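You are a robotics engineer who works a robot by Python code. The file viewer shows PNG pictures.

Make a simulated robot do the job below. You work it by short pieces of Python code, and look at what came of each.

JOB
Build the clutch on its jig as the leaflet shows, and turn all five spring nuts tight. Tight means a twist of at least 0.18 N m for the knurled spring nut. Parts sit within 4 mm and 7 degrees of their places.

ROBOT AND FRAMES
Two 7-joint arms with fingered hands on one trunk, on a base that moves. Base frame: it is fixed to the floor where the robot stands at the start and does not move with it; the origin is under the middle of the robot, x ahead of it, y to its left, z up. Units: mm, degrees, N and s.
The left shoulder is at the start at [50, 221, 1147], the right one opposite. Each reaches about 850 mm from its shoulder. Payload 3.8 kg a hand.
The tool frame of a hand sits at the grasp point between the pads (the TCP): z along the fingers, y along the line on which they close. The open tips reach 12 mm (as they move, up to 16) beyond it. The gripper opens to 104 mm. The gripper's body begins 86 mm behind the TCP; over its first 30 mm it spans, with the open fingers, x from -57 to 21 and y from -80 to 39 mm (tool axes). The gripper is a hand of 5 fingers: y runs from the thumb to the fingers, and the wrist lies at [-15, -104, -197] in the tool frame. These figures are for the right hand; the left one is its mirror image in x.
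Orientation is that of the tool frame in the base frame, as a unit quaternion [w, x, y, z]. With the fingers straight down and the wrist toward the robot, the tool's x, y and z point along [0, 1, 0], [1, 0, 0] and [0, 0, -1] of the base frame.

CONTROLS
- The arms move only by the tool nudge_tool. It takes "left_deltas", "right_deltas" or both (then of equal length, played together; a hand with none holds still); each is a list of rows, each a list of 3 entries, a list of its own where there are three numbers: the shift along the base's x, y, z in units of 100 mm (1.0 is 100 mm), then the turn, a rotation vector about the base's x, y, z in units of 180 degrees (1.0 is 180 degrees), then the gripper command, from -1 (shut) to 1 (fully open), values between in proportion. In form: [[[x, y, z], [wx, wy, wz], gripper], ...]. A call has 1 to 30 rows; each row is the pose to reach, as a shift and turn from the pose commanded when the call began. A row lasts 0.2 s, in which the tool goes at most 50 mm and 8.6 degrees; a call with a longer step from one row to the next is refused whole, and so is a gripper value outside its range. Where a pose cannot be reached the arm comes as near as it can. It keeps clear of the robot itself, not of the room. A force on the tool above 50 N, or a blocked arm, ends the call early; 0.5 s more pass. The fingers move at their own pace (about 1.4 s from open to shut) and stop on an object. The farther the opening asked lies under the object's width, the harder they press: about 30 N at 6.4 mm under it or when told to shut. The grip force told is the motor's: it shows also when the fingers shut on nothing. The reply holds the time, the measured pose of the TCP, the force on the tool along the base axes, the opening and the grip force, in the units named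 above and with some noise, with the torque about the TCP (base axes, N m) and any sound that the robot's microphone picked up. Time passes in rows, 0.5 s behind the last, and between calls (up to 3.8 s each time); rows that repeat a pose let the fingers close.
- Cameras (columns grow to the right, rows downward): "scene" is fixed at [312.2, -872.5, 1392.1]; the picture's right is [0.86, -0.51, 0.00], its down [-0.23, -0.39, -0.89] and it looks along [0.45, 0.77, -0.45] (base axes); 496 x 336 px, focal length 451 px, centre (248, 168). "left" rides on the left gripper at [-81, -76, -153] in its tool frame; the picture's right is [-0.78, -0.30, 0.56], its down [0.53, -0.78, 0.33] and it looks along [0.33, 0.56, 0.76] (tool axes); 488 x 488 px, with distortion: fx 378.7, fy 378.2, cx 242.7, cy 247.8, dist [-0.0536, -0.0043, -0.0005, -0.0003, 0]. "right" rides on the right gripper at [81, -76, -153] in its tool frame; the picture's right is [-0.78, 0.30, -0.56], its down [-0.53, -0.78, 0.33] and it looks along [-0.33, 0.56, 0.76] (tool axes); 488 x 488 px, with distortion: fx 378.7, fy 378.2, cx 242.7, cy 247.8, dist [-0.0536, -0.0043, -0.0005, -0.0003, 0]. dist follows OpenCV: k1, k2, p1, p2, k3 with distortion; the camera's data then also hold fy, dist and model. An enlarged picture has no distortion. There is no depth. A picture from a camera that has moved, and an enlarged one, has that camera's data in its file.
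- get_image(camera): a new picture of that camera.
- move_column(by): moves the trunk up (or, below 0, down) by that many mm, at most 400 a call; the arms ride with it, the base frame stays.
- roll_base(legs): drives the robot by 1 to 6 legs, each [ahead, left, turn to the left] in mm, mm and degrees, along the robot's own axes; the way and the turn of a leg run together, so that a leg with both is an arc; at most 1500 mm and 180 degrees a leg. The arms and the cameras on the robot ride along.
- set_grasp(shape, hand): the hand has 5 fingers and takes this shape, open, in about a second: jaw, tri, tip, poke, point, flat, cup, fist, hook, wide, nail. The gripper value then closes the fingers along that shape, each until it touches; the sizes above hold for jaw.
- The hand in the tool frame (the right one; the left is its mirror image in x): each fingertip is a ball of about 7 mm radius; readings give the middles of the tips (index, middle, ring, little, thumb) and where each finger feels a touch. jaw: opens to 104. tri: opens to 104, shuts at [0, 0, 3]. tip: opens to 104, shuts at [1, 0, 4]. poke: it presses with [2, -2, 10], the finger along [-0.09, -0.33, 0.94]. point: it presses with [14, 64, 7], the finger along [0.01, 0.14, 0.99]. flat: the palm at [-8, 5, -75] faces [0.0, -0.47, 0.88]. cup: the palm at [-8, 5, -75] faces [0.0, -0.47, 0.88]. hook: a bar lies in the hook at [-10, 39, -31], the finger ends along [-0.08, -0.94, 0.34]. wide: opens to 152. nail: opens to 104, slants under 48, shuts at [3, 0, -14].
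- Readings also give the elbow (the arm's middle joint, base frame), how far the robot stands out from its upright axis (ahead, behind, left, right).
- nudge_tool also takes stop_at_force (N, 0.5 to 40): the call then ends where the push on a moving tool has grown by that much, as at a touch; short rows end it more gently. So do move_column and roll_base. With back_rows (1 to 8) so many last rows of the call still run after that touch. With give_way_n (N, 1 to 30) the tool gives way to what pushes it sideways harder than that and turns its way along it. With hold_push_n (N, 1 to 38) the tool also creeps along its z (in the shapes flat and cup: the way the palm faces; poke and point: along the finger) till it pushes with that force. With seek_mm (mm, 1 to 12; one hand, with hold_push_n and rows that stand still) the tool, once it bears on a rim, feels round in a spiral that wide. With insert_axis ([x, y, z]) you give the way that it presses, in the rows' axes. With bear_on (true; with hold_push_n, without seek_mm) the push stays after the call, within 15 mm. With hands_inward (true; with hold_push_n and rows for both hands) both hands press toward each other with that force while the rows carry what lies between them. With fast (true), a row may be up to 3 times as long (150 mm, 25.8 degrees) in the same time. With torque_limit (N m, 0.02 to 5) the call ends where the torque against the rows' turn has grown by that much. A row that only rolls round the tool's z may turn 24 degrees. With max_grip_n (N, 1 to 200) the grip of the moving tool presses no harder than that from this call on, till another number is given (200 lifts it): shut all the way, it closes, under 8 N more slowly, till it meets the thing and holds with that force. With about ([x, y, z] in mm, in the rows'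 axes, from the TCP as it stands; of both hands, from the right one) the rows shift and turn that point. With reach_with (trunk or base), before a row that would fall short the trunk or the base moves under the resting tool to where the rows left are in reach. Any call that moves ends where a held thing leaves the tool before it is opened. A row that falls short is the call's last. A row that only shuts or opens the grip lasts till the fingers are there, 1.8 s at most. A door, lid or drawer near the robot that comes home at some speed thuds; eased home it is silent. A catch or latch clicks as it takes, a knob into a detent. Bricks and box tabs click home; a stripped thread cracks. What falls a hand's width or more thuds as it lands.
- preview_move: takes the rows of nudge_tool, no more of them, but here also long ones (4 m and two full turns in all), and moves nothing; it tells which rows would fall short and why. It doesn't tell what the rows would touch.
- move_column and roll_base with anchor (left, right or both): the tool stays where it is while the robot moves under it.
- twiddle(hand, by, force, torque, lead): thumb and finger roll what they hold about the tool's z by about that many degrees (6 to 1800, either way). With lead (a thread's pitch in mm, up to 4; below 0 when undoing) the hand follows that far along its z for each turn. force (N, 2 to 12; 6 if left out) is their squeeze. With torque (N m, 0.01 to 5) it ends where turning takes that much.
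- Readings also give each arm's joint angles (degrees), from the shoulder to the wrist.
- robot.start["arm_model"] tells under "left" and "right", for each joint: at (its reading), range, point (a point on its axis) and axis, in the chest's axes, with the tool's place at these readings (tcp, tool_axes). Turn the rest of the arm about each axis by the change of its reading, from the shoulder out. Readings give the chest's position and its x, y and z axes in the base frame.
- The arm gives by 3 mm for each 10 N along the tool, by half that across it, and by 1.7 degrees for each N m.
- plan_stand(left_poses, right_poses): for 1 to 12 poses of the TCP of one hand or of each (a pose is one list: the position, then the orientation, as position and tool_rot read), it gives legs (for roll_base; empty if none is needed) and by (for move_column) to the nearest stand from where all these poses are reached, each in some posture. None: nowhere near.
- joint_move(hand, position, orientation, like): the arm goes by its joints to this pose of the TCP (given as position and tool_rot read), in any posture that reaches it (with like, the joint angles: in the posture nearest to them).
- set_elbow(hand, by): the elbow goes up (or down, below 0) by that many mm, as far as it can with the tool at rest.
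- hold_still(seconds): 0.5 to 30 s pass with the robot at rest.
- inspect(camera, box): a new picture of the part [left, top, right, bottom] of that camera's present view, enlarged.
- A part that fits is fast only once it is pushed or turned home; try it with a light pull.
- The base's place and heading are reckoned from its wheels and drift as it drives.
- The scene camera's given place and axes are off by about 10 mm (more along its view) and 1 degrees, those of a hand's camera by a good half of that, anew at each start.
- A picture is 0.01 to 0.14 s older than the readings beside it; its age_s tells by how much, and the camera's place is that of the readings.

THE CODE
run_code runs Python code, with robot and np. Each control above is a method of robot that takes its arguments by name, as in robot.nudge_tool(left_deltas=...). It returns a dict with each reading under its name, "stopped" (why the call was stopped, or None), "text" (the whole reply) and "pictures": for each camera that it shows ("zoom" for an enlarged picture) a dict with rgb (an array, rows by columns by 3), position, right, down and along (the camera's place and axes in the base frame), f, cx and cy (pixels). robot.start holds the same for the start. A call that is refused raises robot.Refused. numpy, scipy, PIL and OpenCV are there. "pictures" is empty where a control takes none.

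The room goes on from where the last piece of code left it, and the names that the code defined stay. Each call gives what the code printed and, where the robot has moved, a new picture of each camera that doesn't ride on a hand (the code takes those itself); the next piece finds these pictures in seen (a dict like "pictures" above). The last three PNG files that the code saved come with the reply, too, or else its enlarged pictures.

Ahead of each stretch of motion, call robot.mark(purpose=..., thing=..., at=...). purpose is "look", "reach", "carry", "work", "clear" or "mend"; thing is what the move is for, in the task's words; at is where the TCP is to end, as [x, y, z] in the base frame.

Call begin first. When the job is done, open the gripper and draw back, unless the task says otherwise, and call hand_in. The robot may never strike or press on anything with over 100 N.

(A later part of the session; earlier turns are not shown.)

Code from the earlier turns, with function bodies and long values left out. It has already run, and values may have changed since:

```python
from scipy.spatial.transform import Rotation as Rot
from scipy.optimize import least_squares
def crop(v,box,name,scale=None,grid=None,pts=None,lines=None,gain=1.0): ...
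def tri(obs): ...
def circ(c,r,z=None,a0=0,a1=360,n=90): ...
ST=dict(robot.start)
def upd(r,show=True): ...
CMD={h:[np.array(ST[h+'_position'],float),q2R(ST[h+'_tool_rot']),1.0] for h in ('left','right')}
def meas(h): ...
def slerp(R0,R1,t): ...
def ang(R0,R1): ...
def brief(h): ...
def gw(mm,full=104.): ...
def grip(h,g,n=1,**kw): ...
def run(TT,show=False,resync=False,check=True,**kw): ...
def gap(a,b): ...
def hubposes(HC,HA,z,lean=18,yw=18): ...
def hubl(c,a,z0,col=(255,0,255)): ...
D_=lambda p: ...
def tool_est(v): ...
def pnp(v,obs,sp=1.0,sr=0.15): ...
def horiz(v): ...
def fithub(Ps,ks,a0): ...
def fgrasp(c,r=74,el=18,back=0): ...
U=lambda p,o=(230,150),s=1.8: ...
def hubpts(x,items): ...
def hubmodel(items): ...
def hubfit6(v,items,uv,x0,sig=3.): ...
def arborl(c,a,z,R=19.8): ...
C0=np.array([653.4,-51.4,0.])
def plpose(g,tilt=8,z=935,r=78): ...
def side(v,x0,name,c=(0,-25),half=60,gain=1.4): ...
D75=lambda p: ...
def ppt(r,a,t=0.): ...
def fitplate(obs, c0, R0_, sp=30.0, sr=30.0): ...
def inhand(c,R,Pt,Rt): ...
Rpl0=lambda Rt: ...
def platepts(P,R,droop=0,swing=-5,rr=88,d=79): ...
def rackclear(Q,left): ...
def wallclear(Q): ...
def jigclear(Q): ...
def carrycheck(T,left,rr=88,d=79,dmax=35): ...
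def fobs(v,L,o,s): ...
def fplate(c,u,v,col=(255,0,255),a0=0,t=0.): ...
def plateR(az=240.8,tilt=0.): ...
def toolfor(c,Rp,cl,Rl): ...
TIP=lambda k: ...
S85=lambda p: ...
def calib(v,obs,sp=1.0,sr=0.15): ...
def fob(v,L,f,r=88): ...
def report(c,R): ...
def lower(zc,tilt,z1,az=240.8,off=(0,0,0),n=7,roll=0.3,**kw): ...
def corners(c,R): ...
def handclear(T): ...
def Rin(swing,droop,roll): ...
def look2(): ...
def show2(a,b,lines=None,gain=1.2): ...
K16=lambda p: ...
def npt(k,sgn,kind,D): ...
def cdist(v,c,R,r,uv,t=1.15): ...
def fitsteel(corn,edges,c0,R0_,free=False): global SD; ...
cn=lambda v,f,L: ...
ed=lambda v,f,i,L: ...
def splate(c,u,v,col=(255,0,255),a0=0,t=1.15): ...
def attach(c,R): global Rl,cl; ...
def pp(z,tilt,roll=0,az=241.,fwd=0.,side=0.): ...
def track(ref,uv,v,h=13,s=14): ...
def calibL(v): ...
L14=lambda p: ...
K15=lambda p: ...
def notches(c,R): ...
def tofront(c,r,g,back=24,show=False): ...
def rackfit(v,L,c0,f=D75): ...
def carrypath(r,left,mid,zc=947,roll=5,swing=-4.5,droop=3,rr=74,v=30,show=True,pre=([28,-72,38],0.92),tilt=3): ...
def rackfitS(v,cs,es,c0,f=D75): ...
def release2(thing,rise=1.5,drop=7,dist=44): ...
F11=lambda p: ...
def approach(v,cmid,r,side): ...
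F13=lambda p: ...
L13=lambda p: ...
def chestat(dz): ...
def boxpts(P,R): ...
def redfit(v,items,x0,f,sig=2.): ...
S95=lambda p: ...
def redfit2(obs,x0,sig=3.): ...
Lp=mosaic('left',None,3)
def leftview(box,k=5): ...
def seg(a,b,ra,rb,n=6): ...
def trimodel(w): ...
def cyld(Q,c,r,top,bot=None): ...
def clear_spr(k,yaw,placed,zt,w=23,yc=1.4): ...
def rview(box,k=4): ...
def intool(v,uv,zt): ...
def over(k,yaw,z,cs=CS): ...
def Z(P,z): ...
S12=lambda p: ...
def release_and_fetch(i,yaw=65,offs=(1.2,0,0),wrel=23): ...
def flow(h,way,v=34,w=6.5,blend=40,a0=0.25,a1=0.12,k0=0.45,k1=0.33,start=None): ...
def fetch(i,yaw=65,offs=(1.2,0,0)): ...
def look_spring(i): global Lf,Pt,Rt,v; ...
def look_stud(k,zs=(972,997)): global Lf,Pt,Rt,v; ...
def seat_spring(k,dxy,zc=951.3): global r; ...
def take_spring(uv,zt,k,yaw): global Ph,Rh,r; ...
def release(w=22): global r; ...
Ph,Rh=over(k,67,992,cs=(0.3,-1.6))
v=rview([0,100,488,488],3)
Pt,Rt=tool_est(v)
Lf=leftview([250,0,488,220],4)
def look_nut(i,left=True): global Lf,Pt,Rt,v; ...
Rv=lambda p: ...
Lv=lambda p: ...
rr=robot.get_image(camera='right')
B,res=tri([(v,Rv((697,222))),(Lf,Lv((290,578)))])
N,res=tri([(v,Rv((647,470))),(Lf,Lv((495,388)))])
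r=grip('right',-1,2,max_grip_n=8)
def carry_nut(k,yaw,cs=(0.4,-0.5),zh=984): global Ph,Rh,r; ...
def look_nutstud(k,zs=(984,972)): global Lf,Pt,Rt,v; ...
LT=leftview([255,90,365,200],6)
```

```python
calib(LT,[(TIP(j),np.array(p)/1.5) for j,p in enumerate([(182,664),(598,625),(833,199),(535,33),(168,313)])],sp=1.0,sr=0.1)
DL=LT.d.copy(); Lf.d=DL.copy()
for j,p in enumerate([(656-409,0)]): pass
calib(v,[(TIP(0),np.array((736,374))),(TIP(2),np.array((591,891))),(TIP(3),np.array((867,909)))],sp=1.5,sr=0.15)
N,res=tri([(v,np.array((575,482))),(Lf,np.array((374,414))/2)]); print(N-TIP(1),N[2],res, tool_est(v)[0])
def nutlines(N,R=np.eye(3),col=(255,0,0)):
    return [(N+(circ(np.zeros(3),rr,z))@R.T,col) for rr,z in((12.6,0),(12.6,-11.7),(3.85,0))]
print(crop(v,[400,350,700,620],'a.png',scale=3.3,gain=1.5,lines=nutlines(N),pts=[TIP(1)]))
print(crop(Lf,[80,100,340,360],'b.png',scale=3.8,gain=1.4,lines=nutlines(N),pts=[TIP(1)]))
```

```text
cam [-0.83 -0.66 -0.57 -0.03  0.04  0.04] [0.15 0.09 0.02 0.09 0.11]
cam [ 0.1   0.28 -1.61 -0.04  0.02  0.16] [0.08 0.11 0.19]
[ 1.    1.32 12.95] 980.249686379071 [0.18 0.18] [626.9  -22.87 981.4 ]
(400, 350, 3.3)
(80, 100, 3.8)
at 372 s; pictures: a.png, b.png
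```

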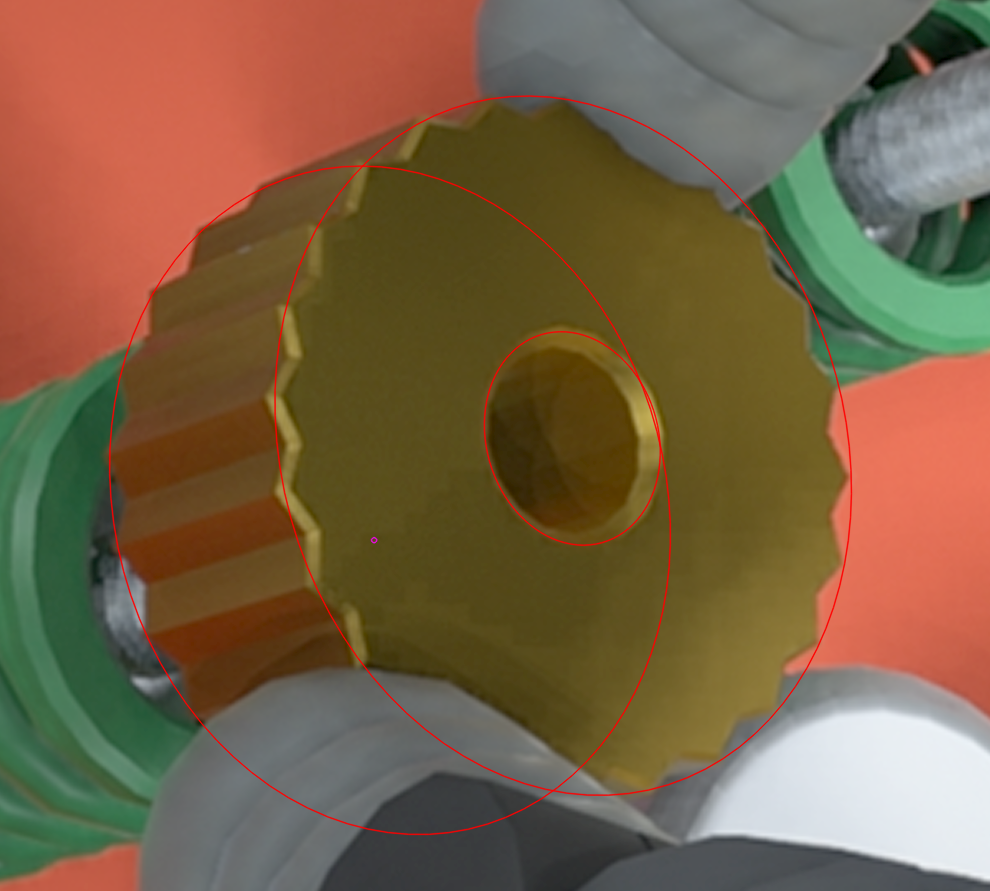

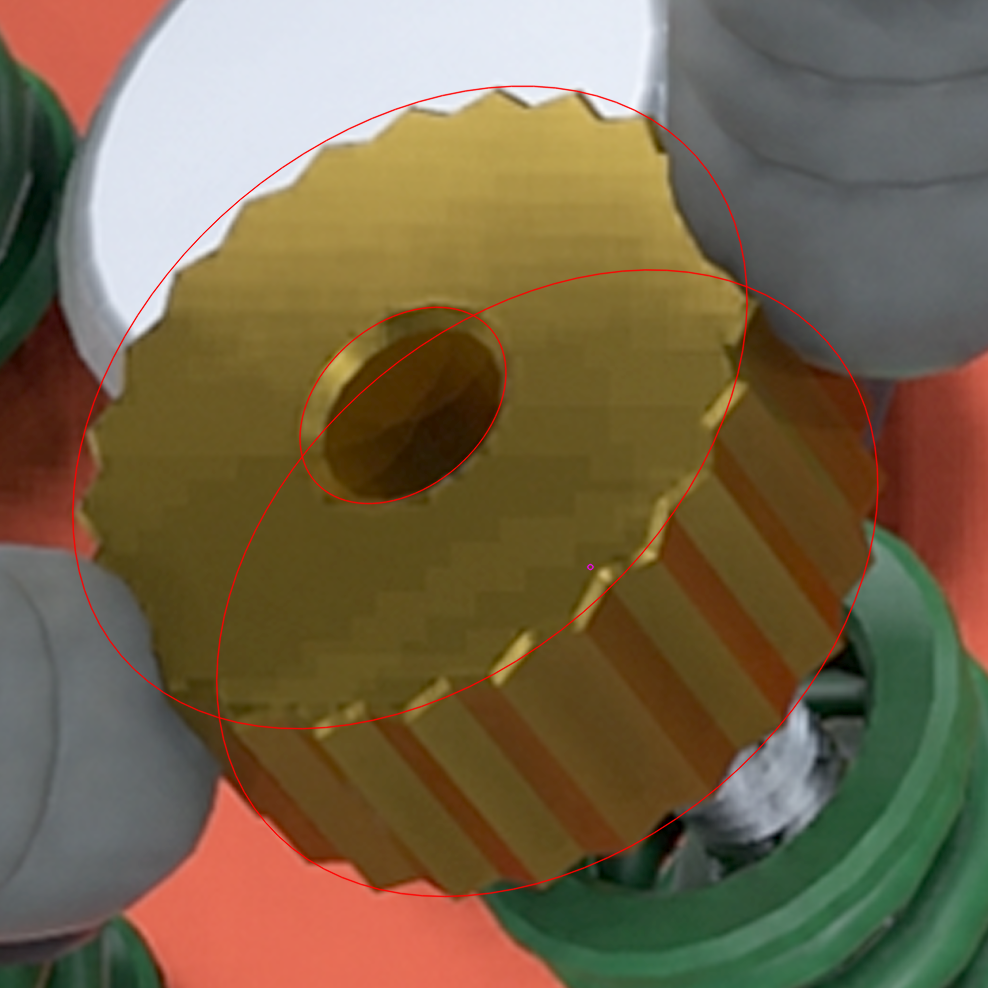

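```python
P0,R0,g0=CMD['right']; P1=P0+np.array([-1.0,-1.5,0])
T=[(P0+(P1-P0)*0.7,R0,g0),(P1,R0,g0)]+[(Z(P1,P0[2]-0.8*(j+1)),R0,g0) for j in range(7)]
r=run({'right':T},stop_at_force=3); print(ST['right_fingertips'],r.get('right_touch'))
def look_fine(k,z=978):
    global v,Pt,Rt,Lf
    v=rview([110,200,350,440],4); Pt,Rt=tool_est(v); print(Pt,ang(Rt,Rh))
    print(crop(v,[0,0,v.img.shape[1],v.img.shape[0]],'a.png',scale=1.0,gain=1.2,pts=[TIP(j) for j in range(5)]))
    c=Lp.proj(Z(TIP(k),965))/3-[Lp.cx/3-242.7,Lp.cy/3-247.8]
    Lf=leftview([int(c[0]-40),int(c[1]-40),int(c[0]+40),int(c[1]+40)],6)
    print(crop(Lf,[0,0,Lf.img.shape[1],Lf.img.shape[0]],'b.png',scale=2,gain=1.3,pts=[TIP(j) for j in range(5)],lines=nutlines(Z(TIP(k),z))))
look_fine(1)
```

```text
> right_touch: [[0.7, 13.4, 3.9], -, -, -, [0.3, -12.3, 2.2]]
right t=373.7 P [627.  -25.4 978.9] cmd [627.12 -25.06 978.4 ] dang 0.1 F [-0.5, 0.7, 0.6] M [0.02, 0.05, -0.01] w 24.2 gf 7.9 q [60, 25, -51, 112, 48, -86, 23]
[[-0.1, 17.7, 4.1], [-8.6, -2.8, -57.6], [-25.5, -4.1, -64.7], [-37.1, -6.1, -71.4], [0.6, -18.5, 1.2]] [[0.7, 13.4, 3.9], None, None, None, [0.3, -12.3, 2.2]]
[625.61 -25.37 976.74] 0.09538361307623539
(0, 0, 1.0)
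(0, 0, 2)
at 374 s; pictures: scene, a.png, b.png
```

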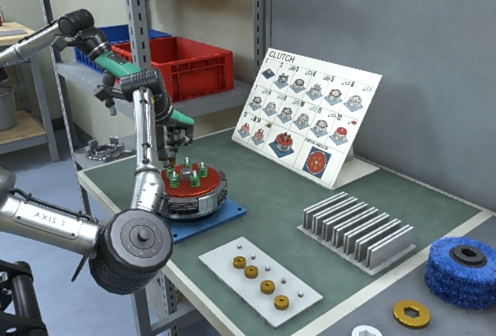

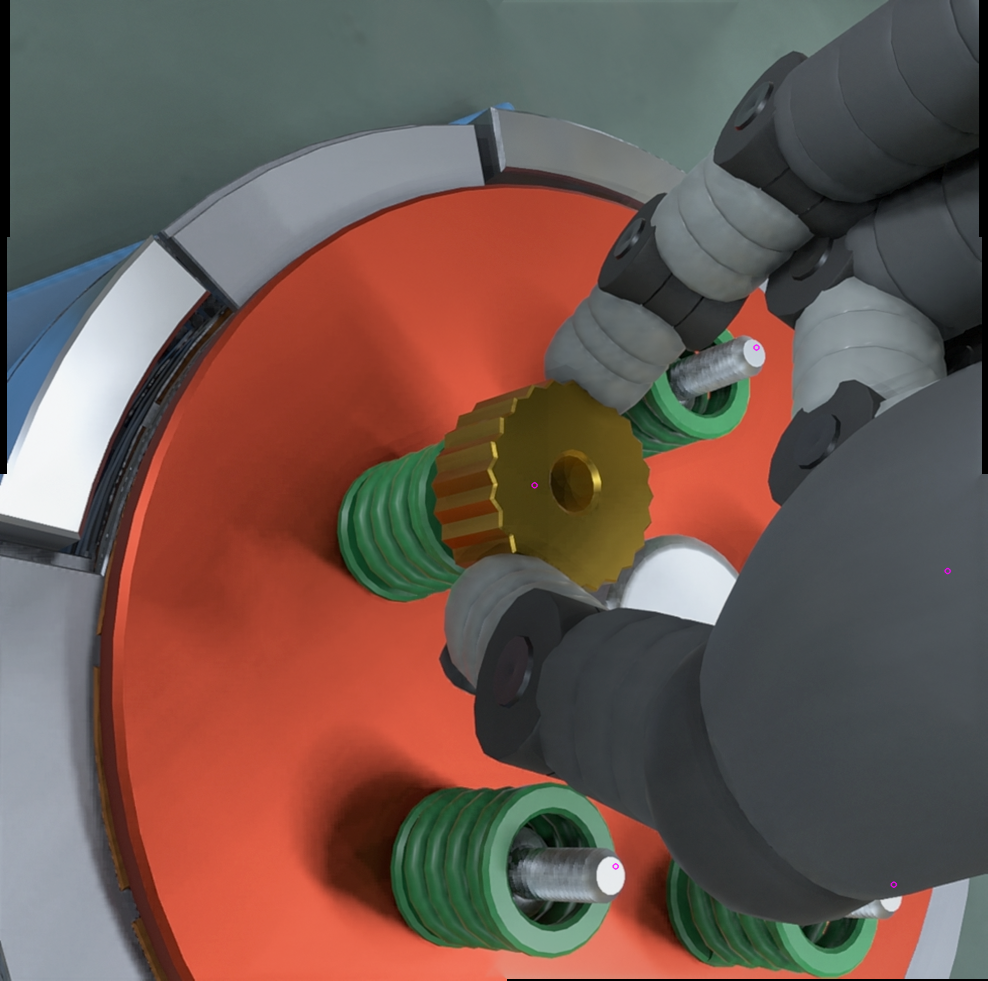

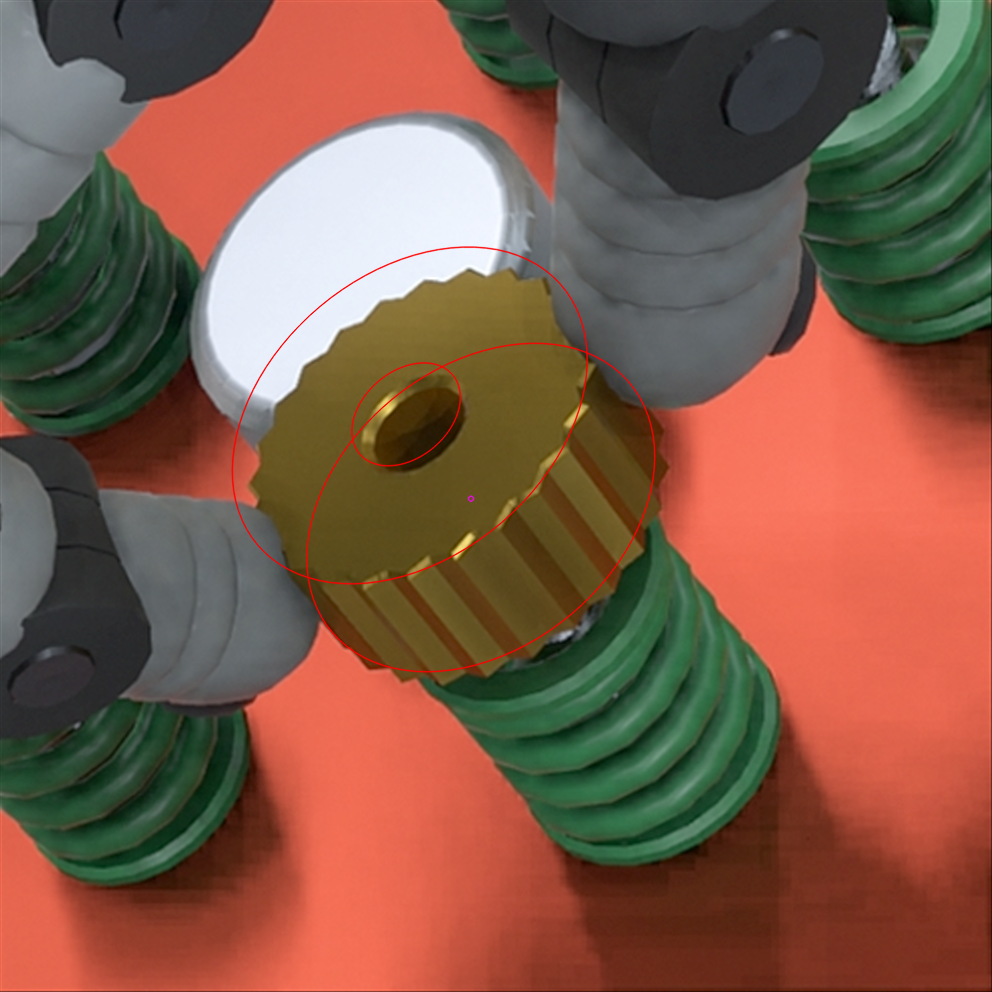

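```python
calib(v,[(TIP(0),np.array((754,354))),(TIP(2),np.array((610,876))),(TIP(3),np.array((889,896)))],sp=1.5,sr=0.15)
N,res=tri([(v,np.array((576,482))),(Lf,np.array((413,422))/2)]); print(N-TIP(1),N[2],res, tool_est(v)[0])
print(crop(v,[400,350,700,620],'a.png',scale=3.3,gain=1.5,lines=nutlines(N),pts=[TIP(1)]))
print(crop(Lf,[100,110,360,370],'b.png',scale=3.8,gain=1.4,lines=nutlines(N),pts=[TIP(1)]))
```

```text
cam [ 1.03  0.44 -0.19 -0.06 -0.02  0.2 ] [0.08 0.09 0.17]
[ 0.55 -0.52  8.87] 976.1732304582199 [0.09 0.09] [626.73 -24.7  976.6 ]
(400, 350, 3.3)
(100, 110, 3.8)
at 374 s; pictures: a.png, b.png
```

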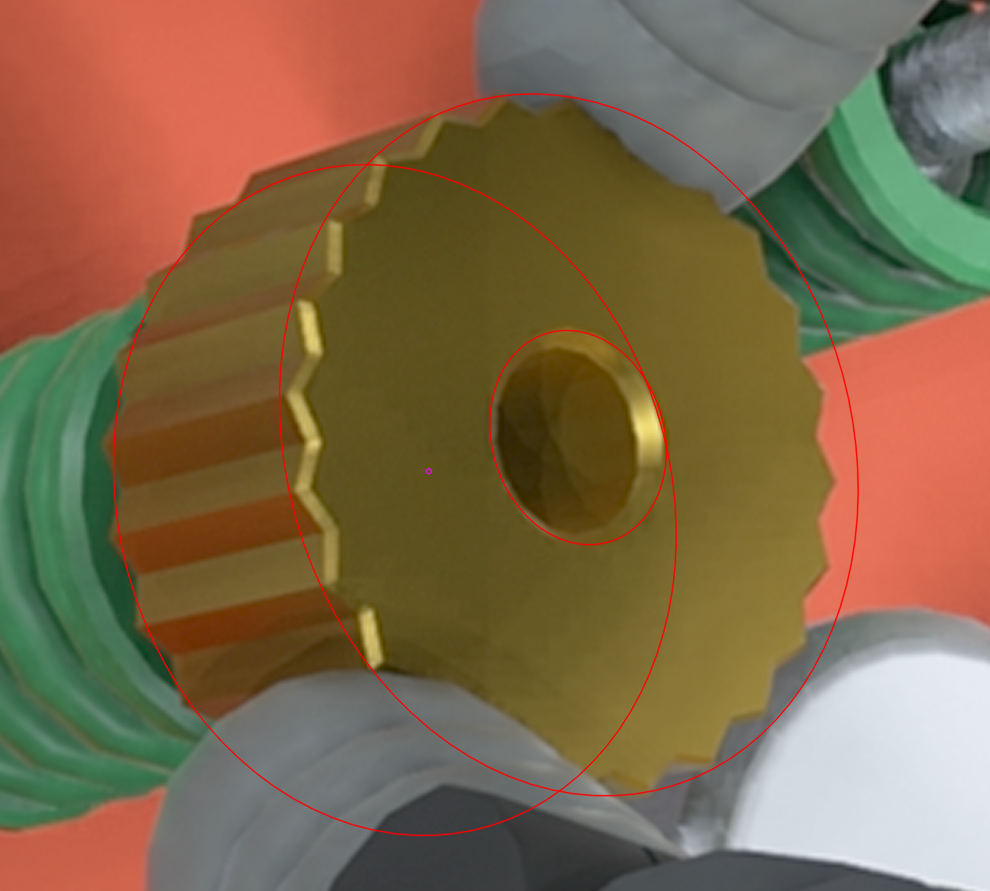

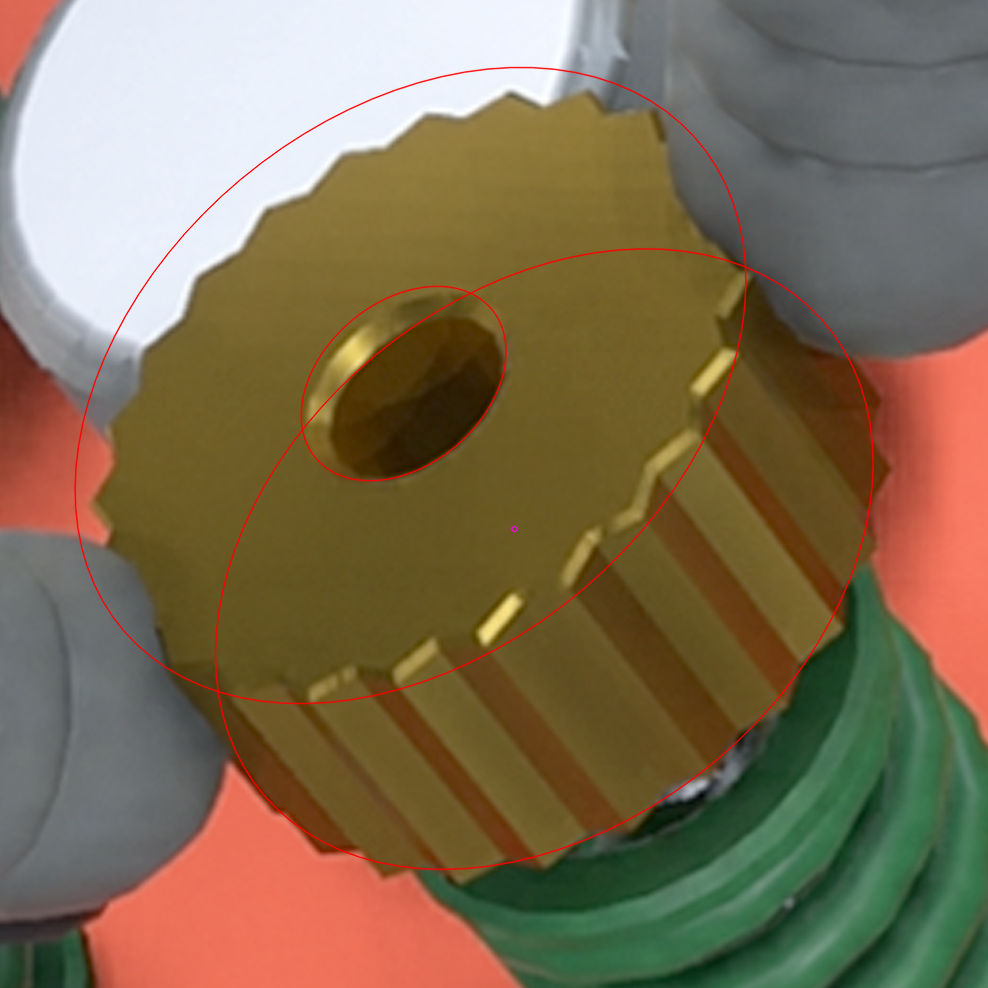

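```python
def fitnut(obs,N0,H=None):
    # obs: (view,uv,'t'|'b')
    def f(x):
        R=Rot.from_rotvec(np.radians([x[3],x[4],0])).as_matrix(); n=R[:,2]; out=[]
        for vv,uv,s in obs:
            c=x[:3]-(n*x[6] if s=='b' else 0); o_,d_=vv.ray(uv); t=((c-o_)@n)/(d_@n); out.append(np.linalg.norm(o_+t*d_-c)-x[5])
        return np.r_[out,(x[5]-12.55)/2,(x[6]-11.7)/2]
    s=least_squares(f,np.r_[N0,0,0,12.55,11.7],loss='soft_l1',f_scale=0.2)
    R=Rot.from_rotvec(np.radians([s.x[3],s.x[4],0])).as_matrix()
    return s.x,R,np.sqrt(np.mean(s.fun**2))
Lc=lambda p:np.array(p)/3.8+[100,110]; Rc=lambda p:np.array(p)/3.3+[400,350]
obs=[(Lf,Lc(p),'t') for p in[(92,497),(109,427),(143,352),(197,277),(265,211),(342,155),(425,115),(511,92),(590,91),(658,112),(749,278),(733,357),(697,438),(641,517),(568,589),(484,646),(397,683),(311,700)]]
obs+=[(Lf,Lc(p),'b') for p in[(320,853),(385,877),(460,884),(541,870),(630,831),(842,632),(875,548),(890,467),(879,399)]]
obs+=[(v,Rc(p),'t') for p in[(508,97),(437,120),(378,159),(329,222),(298,302),(288,394),(296,489),(323,580),(372,668),(649,794),(715,761),(765,711),(805,643),(830,566),(836,481),(825,392),(798,308),(757,235)]]
obs+=[(v,Rc(p),'b') for p in[(251,175),(194,216),(148,277),(118,354),(104,443),(110,536),(137,625),(183,705)]]
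x,Rn,e=fitnut(obs,N); print(x,e,Rn[:,2],'top',x[:3]-TIP(1),'bottom',x[:3]-Rn[:,2]*x[6]-TIP(1))
Pt,Rt=tool_est(v); print('axis in tool',Rt.T@Rn[:,2],'top in tool',Rt.T@(x[:3]-Pt))
```

```text
[628.31 -24.28 975.16   3.42   4.07  12.67  11.5 ] 0.1413594833533405 [ 0.07 -0.06  1.  ] top [ 0.83 -0.67  7.86] bottom [ 0.02  0.01 -3.59]
axis in tool [-0.09  0.01 -1.  ] top in tool [-0.77  1.44  1.44]
at 374 s; pictures: none, as the robot has not moved
```

```python
P0,R0,g0=CMD['right']; P1=P0+np.array([-0.9,0.9,0])
T=[(P0+(P1-P0)*0.7,R0,g0),(P1,R0,g0)]+[(Z(P1,P0[2]-0.8*(j+1)),R0,g0) for j in range(5)]
r=run({'right':T},stop_at_force=3); print(ST['right_fingertips'],r.get('right_touch'))
look_fine(1,975)
```

```text
> right_touch: [[0.1, 12.9, 3.6], -, -, -, [-0.2, -12.0, 3.4]]
right t=375.3 P [626.8 -22.8 973.6] cmd [626.22 -24.16 974.4 ] dang 0.2 F [0.4, 0.2, 0.9] M [0.01, 0.0, 0.01] w 23.5 gf 8.2 q [60, 25, -52, 113, 48, -85, 23]
[[-0.1, 17.7, 4.1], [-8.6, -2.8, -57.6], [-25.5, -4.1, -64.7], [-37.1, -6.1, -71.4], [0.4, -18.5, 2.9]] [[0.1, 12.9, 3.6], None, None, None, [-0.2, -12.0, 3.4]]
[625.23 -23.56 974.41] 0.04727477354222008
(0, 0, 1.0)
(0, 0, 2)
at 375 s; pictures: scene, a.png, b.png
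```

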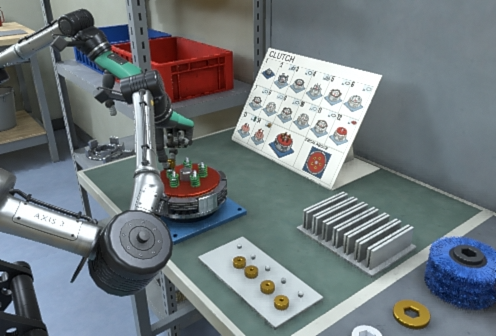

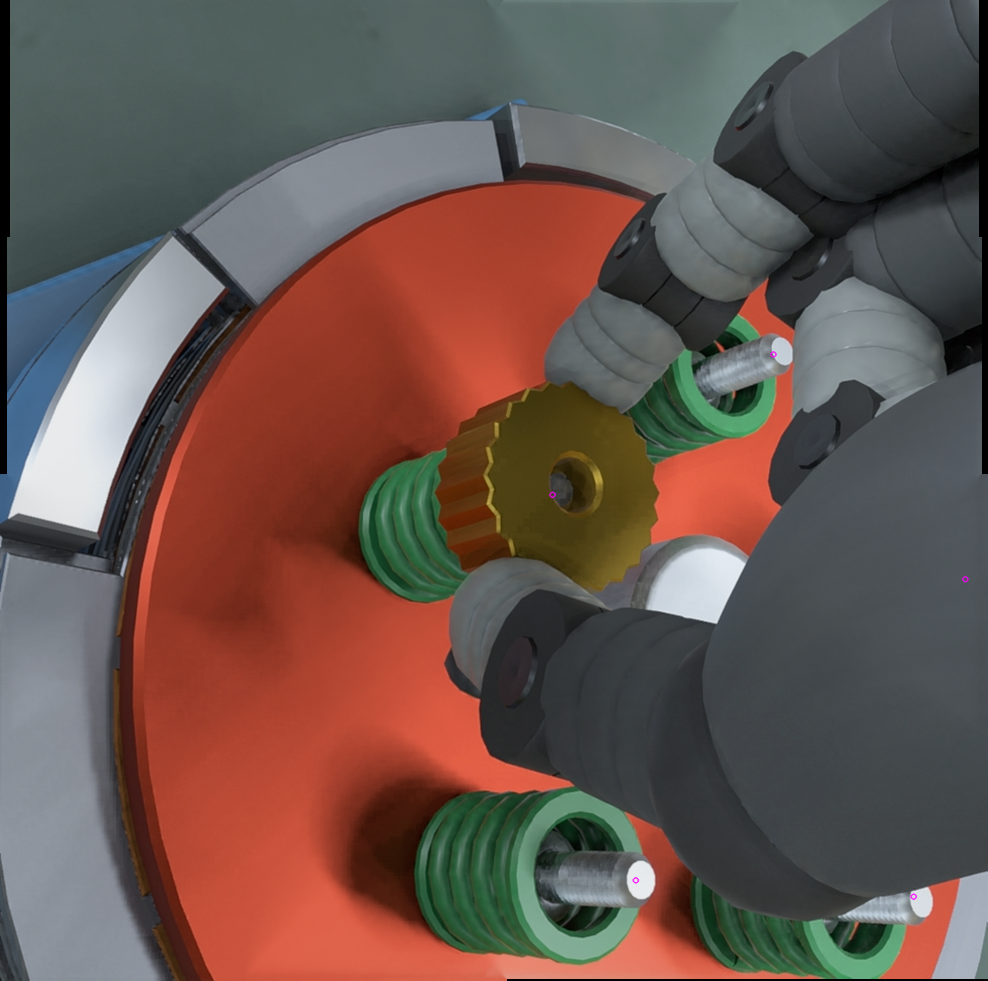

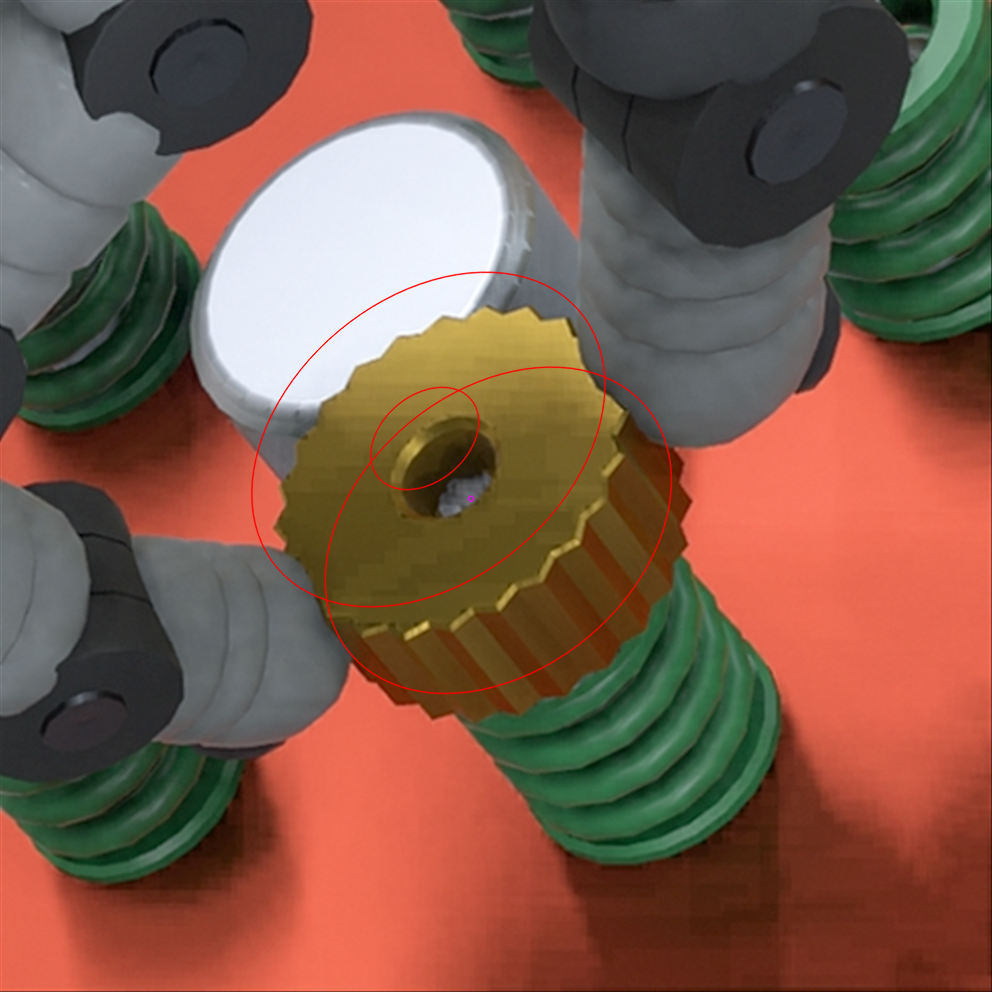

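```python
def nutpos(k,uvR,uvL,tips):
    calib(v,[(TIP(j),np.array(p)) for j,p in tips],sp=1.5,sr=0.15)
    N,res=tri([(v,np.array(uvR)),(Lf,np.array(uvL)/2)]); Pt,Rt=tool_est(v)
    print('nut off',(N-TIP(k))[:2],'top',N[2].round(2),res,'tool',Pt,'in tool',Rt.T@(N-Pt)); return N
N=nutpos(1,(577,484),(443,468),[(0,(782,353)),(2,(641,880)),(3,(921,903))])
P0,R0,g0=CMD['right']
T=[(Z(P0,P0[2]-0.8*(j+1)),R0,g0) for j in range(9)]
r=run({'right':T},stop_at_force=3); print(ST['right_fingertips'],r.get('right_touch'))
look_fine(1,968)
```

```text
cam [ 0.32 -0.61 -1.69 -0.04  0.06  0.38] [0.06 0.28 0.32]
nut off [-0.12  0.33] top 971.69 [0.08 0.08] tool [625.45 -23.54 972.62] in tool [-1.12  1.58  0.93]
  > right_touch: [[0.1, 12.7, 3.5], -, -, -, [0.3, -12.2, 3.0]]
  > stopped in row 4 (right hand): the force on the tool changed by as much as was asked; the commanded pose now lies on the row's line, as far along as the tool got
STOPPED: stopped in row 4 (right hand): the force on the tool changed by as much as was asked; the commanded pose now lies on the row's line, as far along as the tool got
right t=376.7 P [626.6 -22.8 973.2] cmd [626.6 -22.8 973.2] dang 0.0 F [-0.1, 0.5, 0.9] M [-0.01, 0.01, 0.03] w 23.5 gf 8.2 q [59, 24, -52, 113, 48, -85, 23]
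[[-0.1, 17.7, 4.1], [-8.6, -2.8, -57.6], [-25.5, -4.1, -64.7], [-37.1, -6.1, -71.4], [0.4, -18.5, 2.9]] [[0.1, 12.7, 3.5], None, None, None, [0.3, -12.2, 3.0]]
[625.08 -23.6  973.95] 0.06704027436063877
(0, 0, 1.0)
(0, 0, 2)
at 377 s; pictures: scene, a.png, b.png
```

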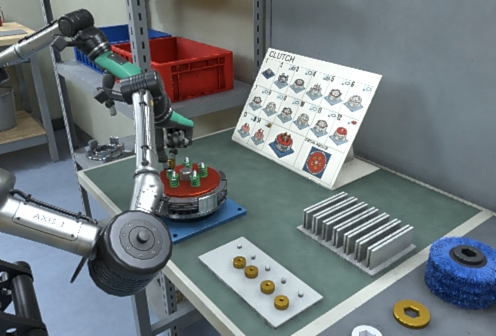

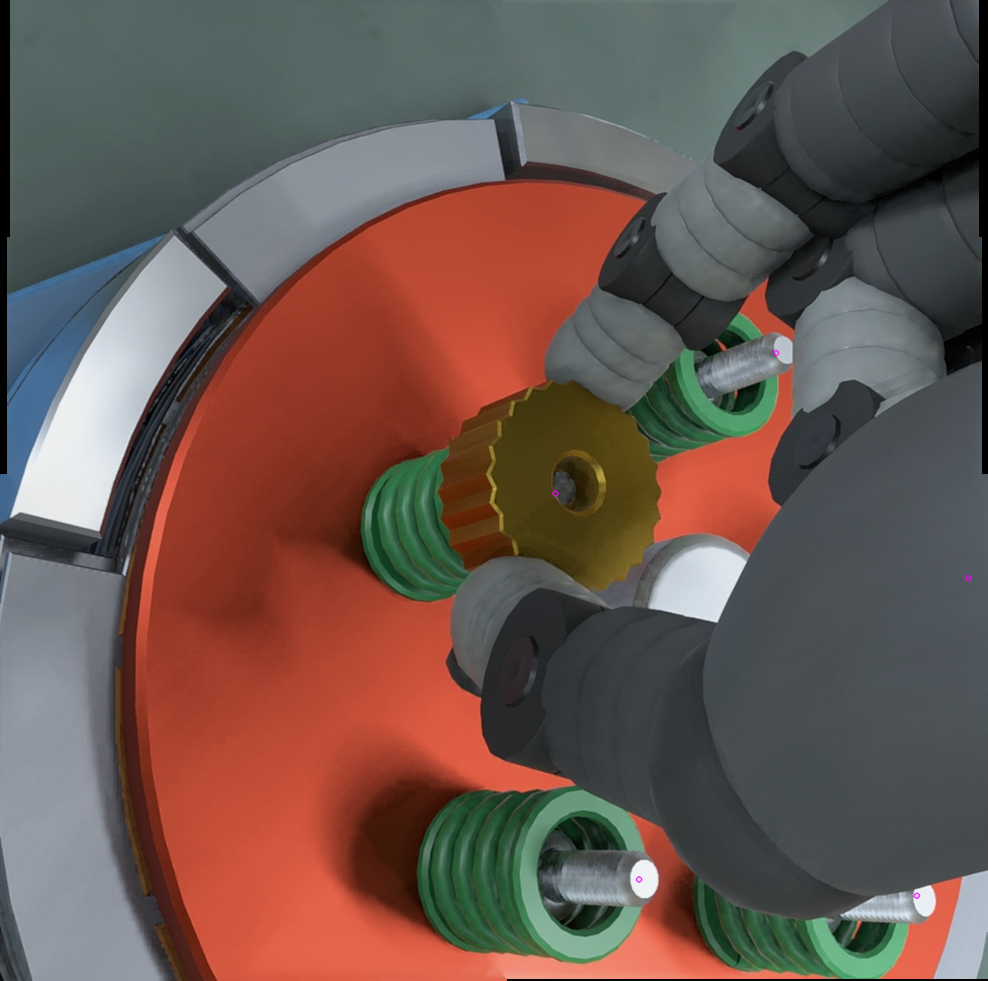

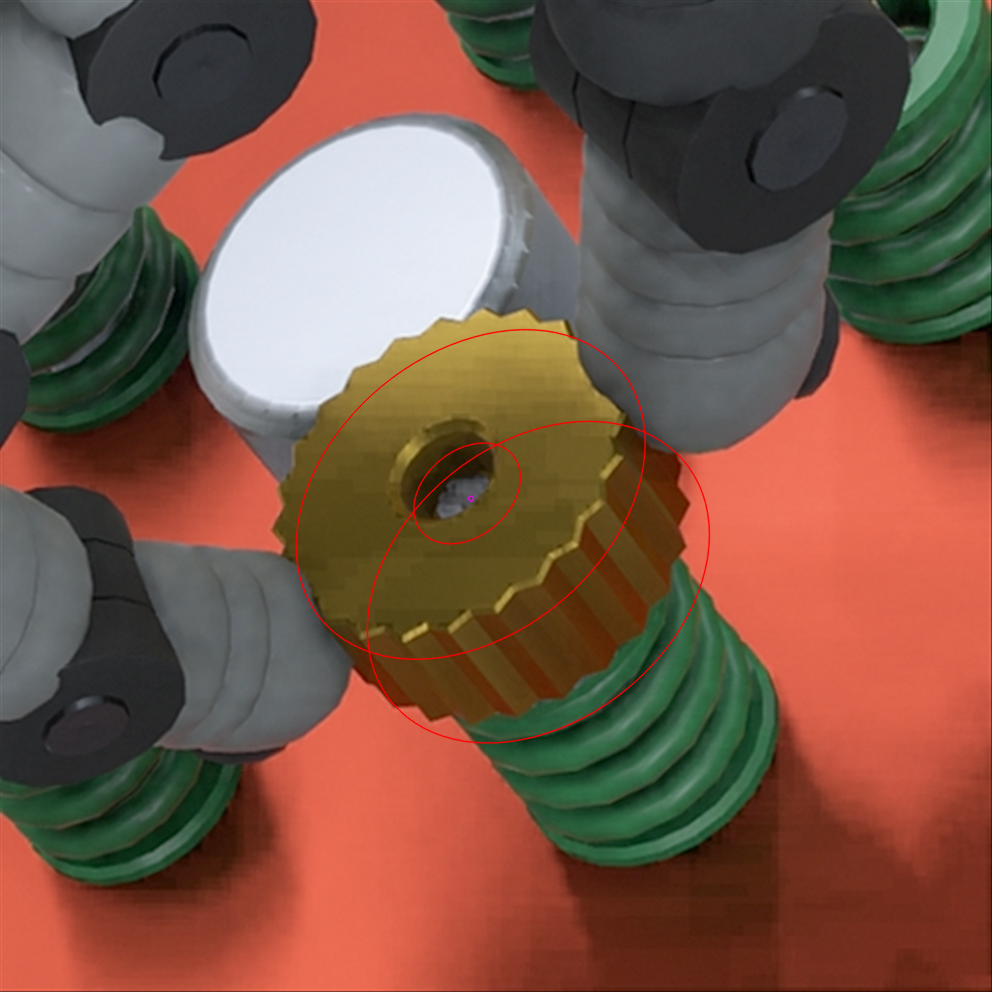

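```python
robot.mark(purpose='work',thing='spring nut',at=[float(TIP(1)[0]),float(TIP(1)[1]),968.])
def twid(**kw):
    global r
    r=robot.twiddle(hand='right',**kw); upd(r,False)
    for l in r['text'].split('\n'):
        key=l.split(':')[0]
        if key not in robot.start and not l.startswith('at ') and 'joints allow' not in l: print('  >',l)
    P,R=meas('right'); CMD['right']=[P,R,gw(ST['right_width'])]; brief('right'); print(r['stopped'],ST['right_fingertips'])
twid(by=360,force=6,torque=0.22,lead=1.5)
look_fine(1,970.3)
```

```text
> fingers rolled: 361.0
  > strokes: 9
right t=395.2 P [625.7 -23.9 972.8] cmd [625.7 -23.9 972.8] dang 0.0 F [-0.1, 0.2, 0.0] M [-0.03, 0.0, 0.02] w 27.2 gf 0.0 q [59, 25, -52, 113, 48, -85, 23]
None [[7.4, 20.9, 4.1], [-9.1, -3.0, -50.5], [-25.3, -5.4, -59.3], [-35.9, -7.6, -64.4], [-7.2, -21.3, 2.7]]
[625.53 -23.98 971.1 ] 0.015037633938087628
(0, 0, 1.0)
(0, 0, 2)
at 395 s; pictures: scene, a.png, b.png
```

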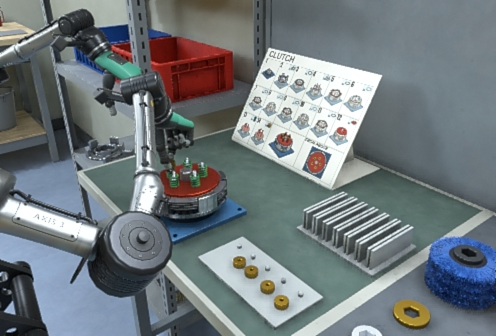

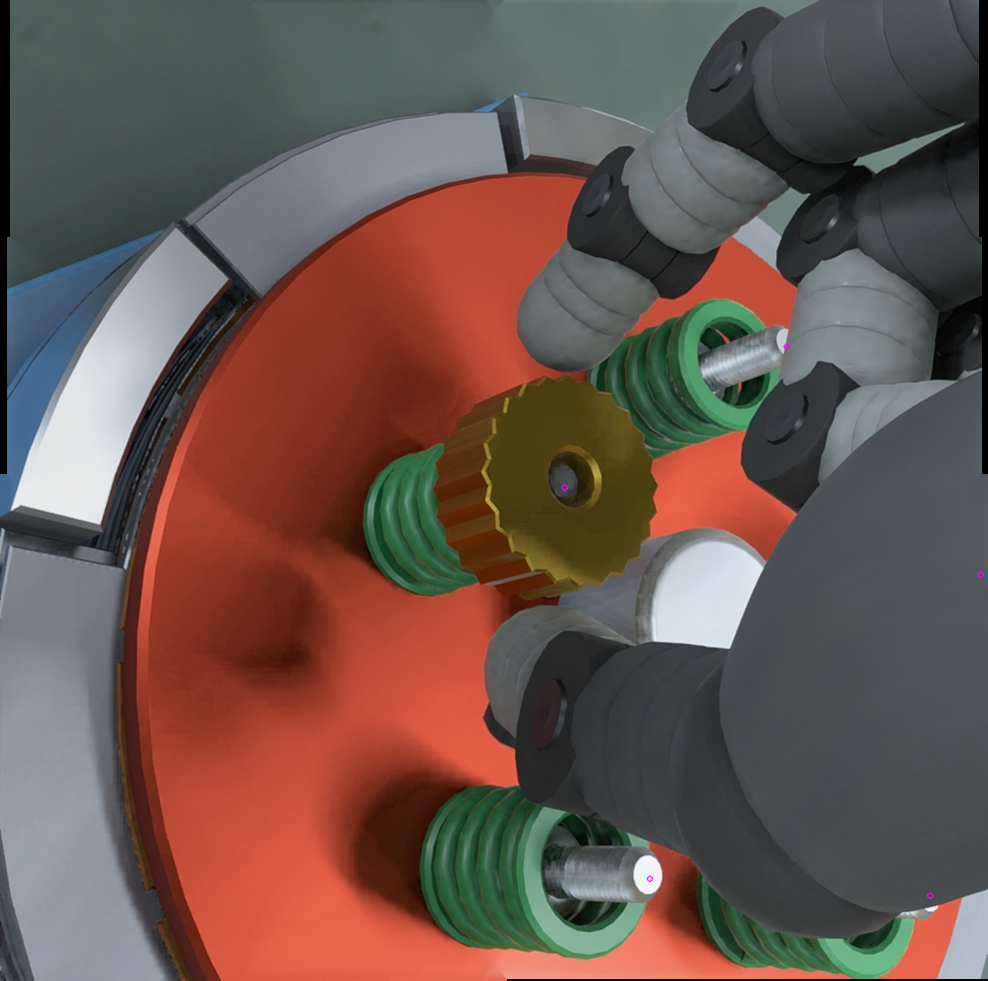

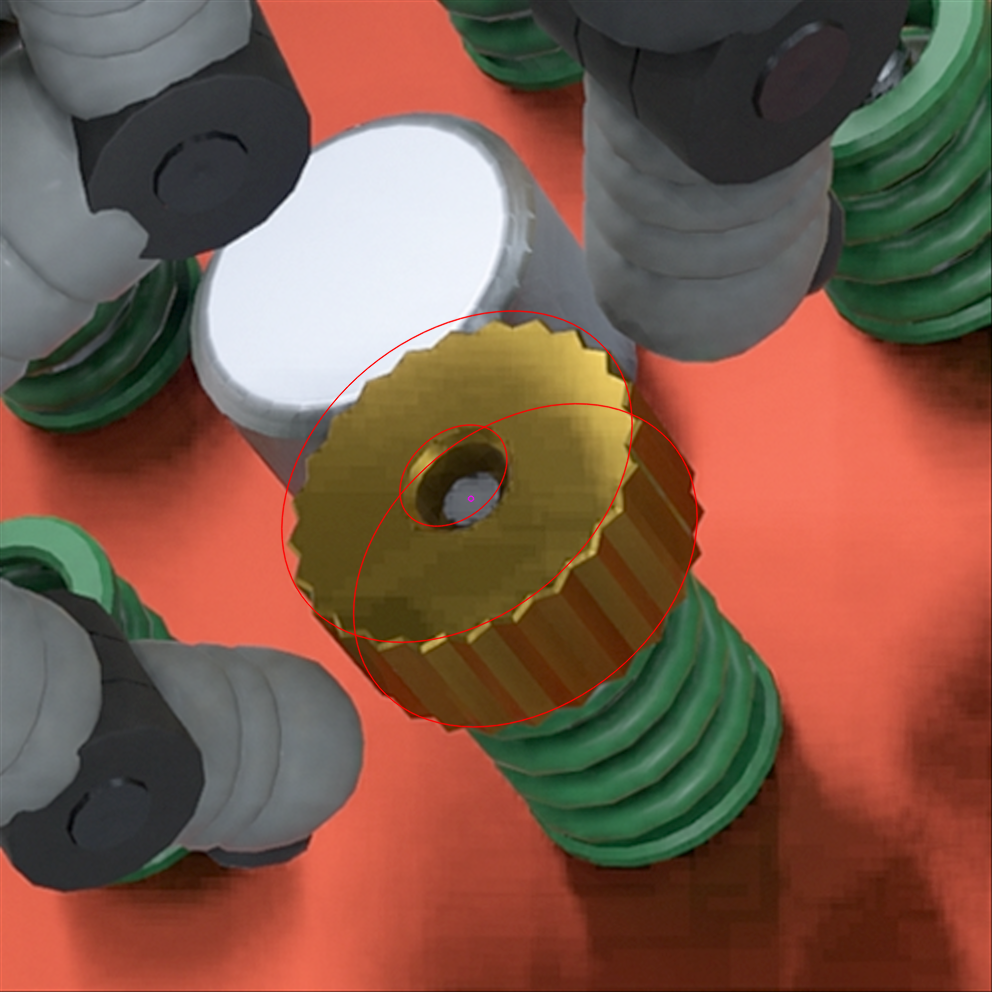

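```python
N=nutpos(1,(575,476),(456,480),[(0,(788,344)),(2,(648,875))])
twid(by=1200,force=8,torque=0.25,lead=1.6)
look_fine(1,967.3)
```

```text
cam [ 0.07 -0.38 -0.05 -0.08  0.07  0.13] [0.12 0.12]
nut off [-0.59  0.56] top 970.64 [0.03 0.03] tool [625.43 -24.32 970.93] in tool [-0.07  1.93  0.29]
  > left_mean force: [-0.3, 0.3, 0.06]
  > right_mean force: [0.57, 0.35, 0.5]
  > right_touch: [-, -, -, -, [3.0, -40.6, 4.2]]
  > fingers rolled: 1015.0
  > strokes: 21
right t=473.6 P [640.8 -30.9 971.3] cmd [640.8 -30.9 971.3] dang 0.0 F [-0.1, 1.0, 0.5] M [0.0, -0.02, 0.02] w 48.9 gf 0.1 q [59, 24, -47, 104, 62, -82, -3]
None [[0.3, 31.8, 3.9], [-9.6, -3.8, -45.8], [-25.1, -7.2, -55.0], [-36.2, -7.9, -62.3], [-1.0, -31.7, 3.2]]
[640.97 -32.36 971.05] 19.503596411078995
(0, 0, 1.0)
(0, 0, 2)
at 474 s; pictures: scene, a.png, b.png
```

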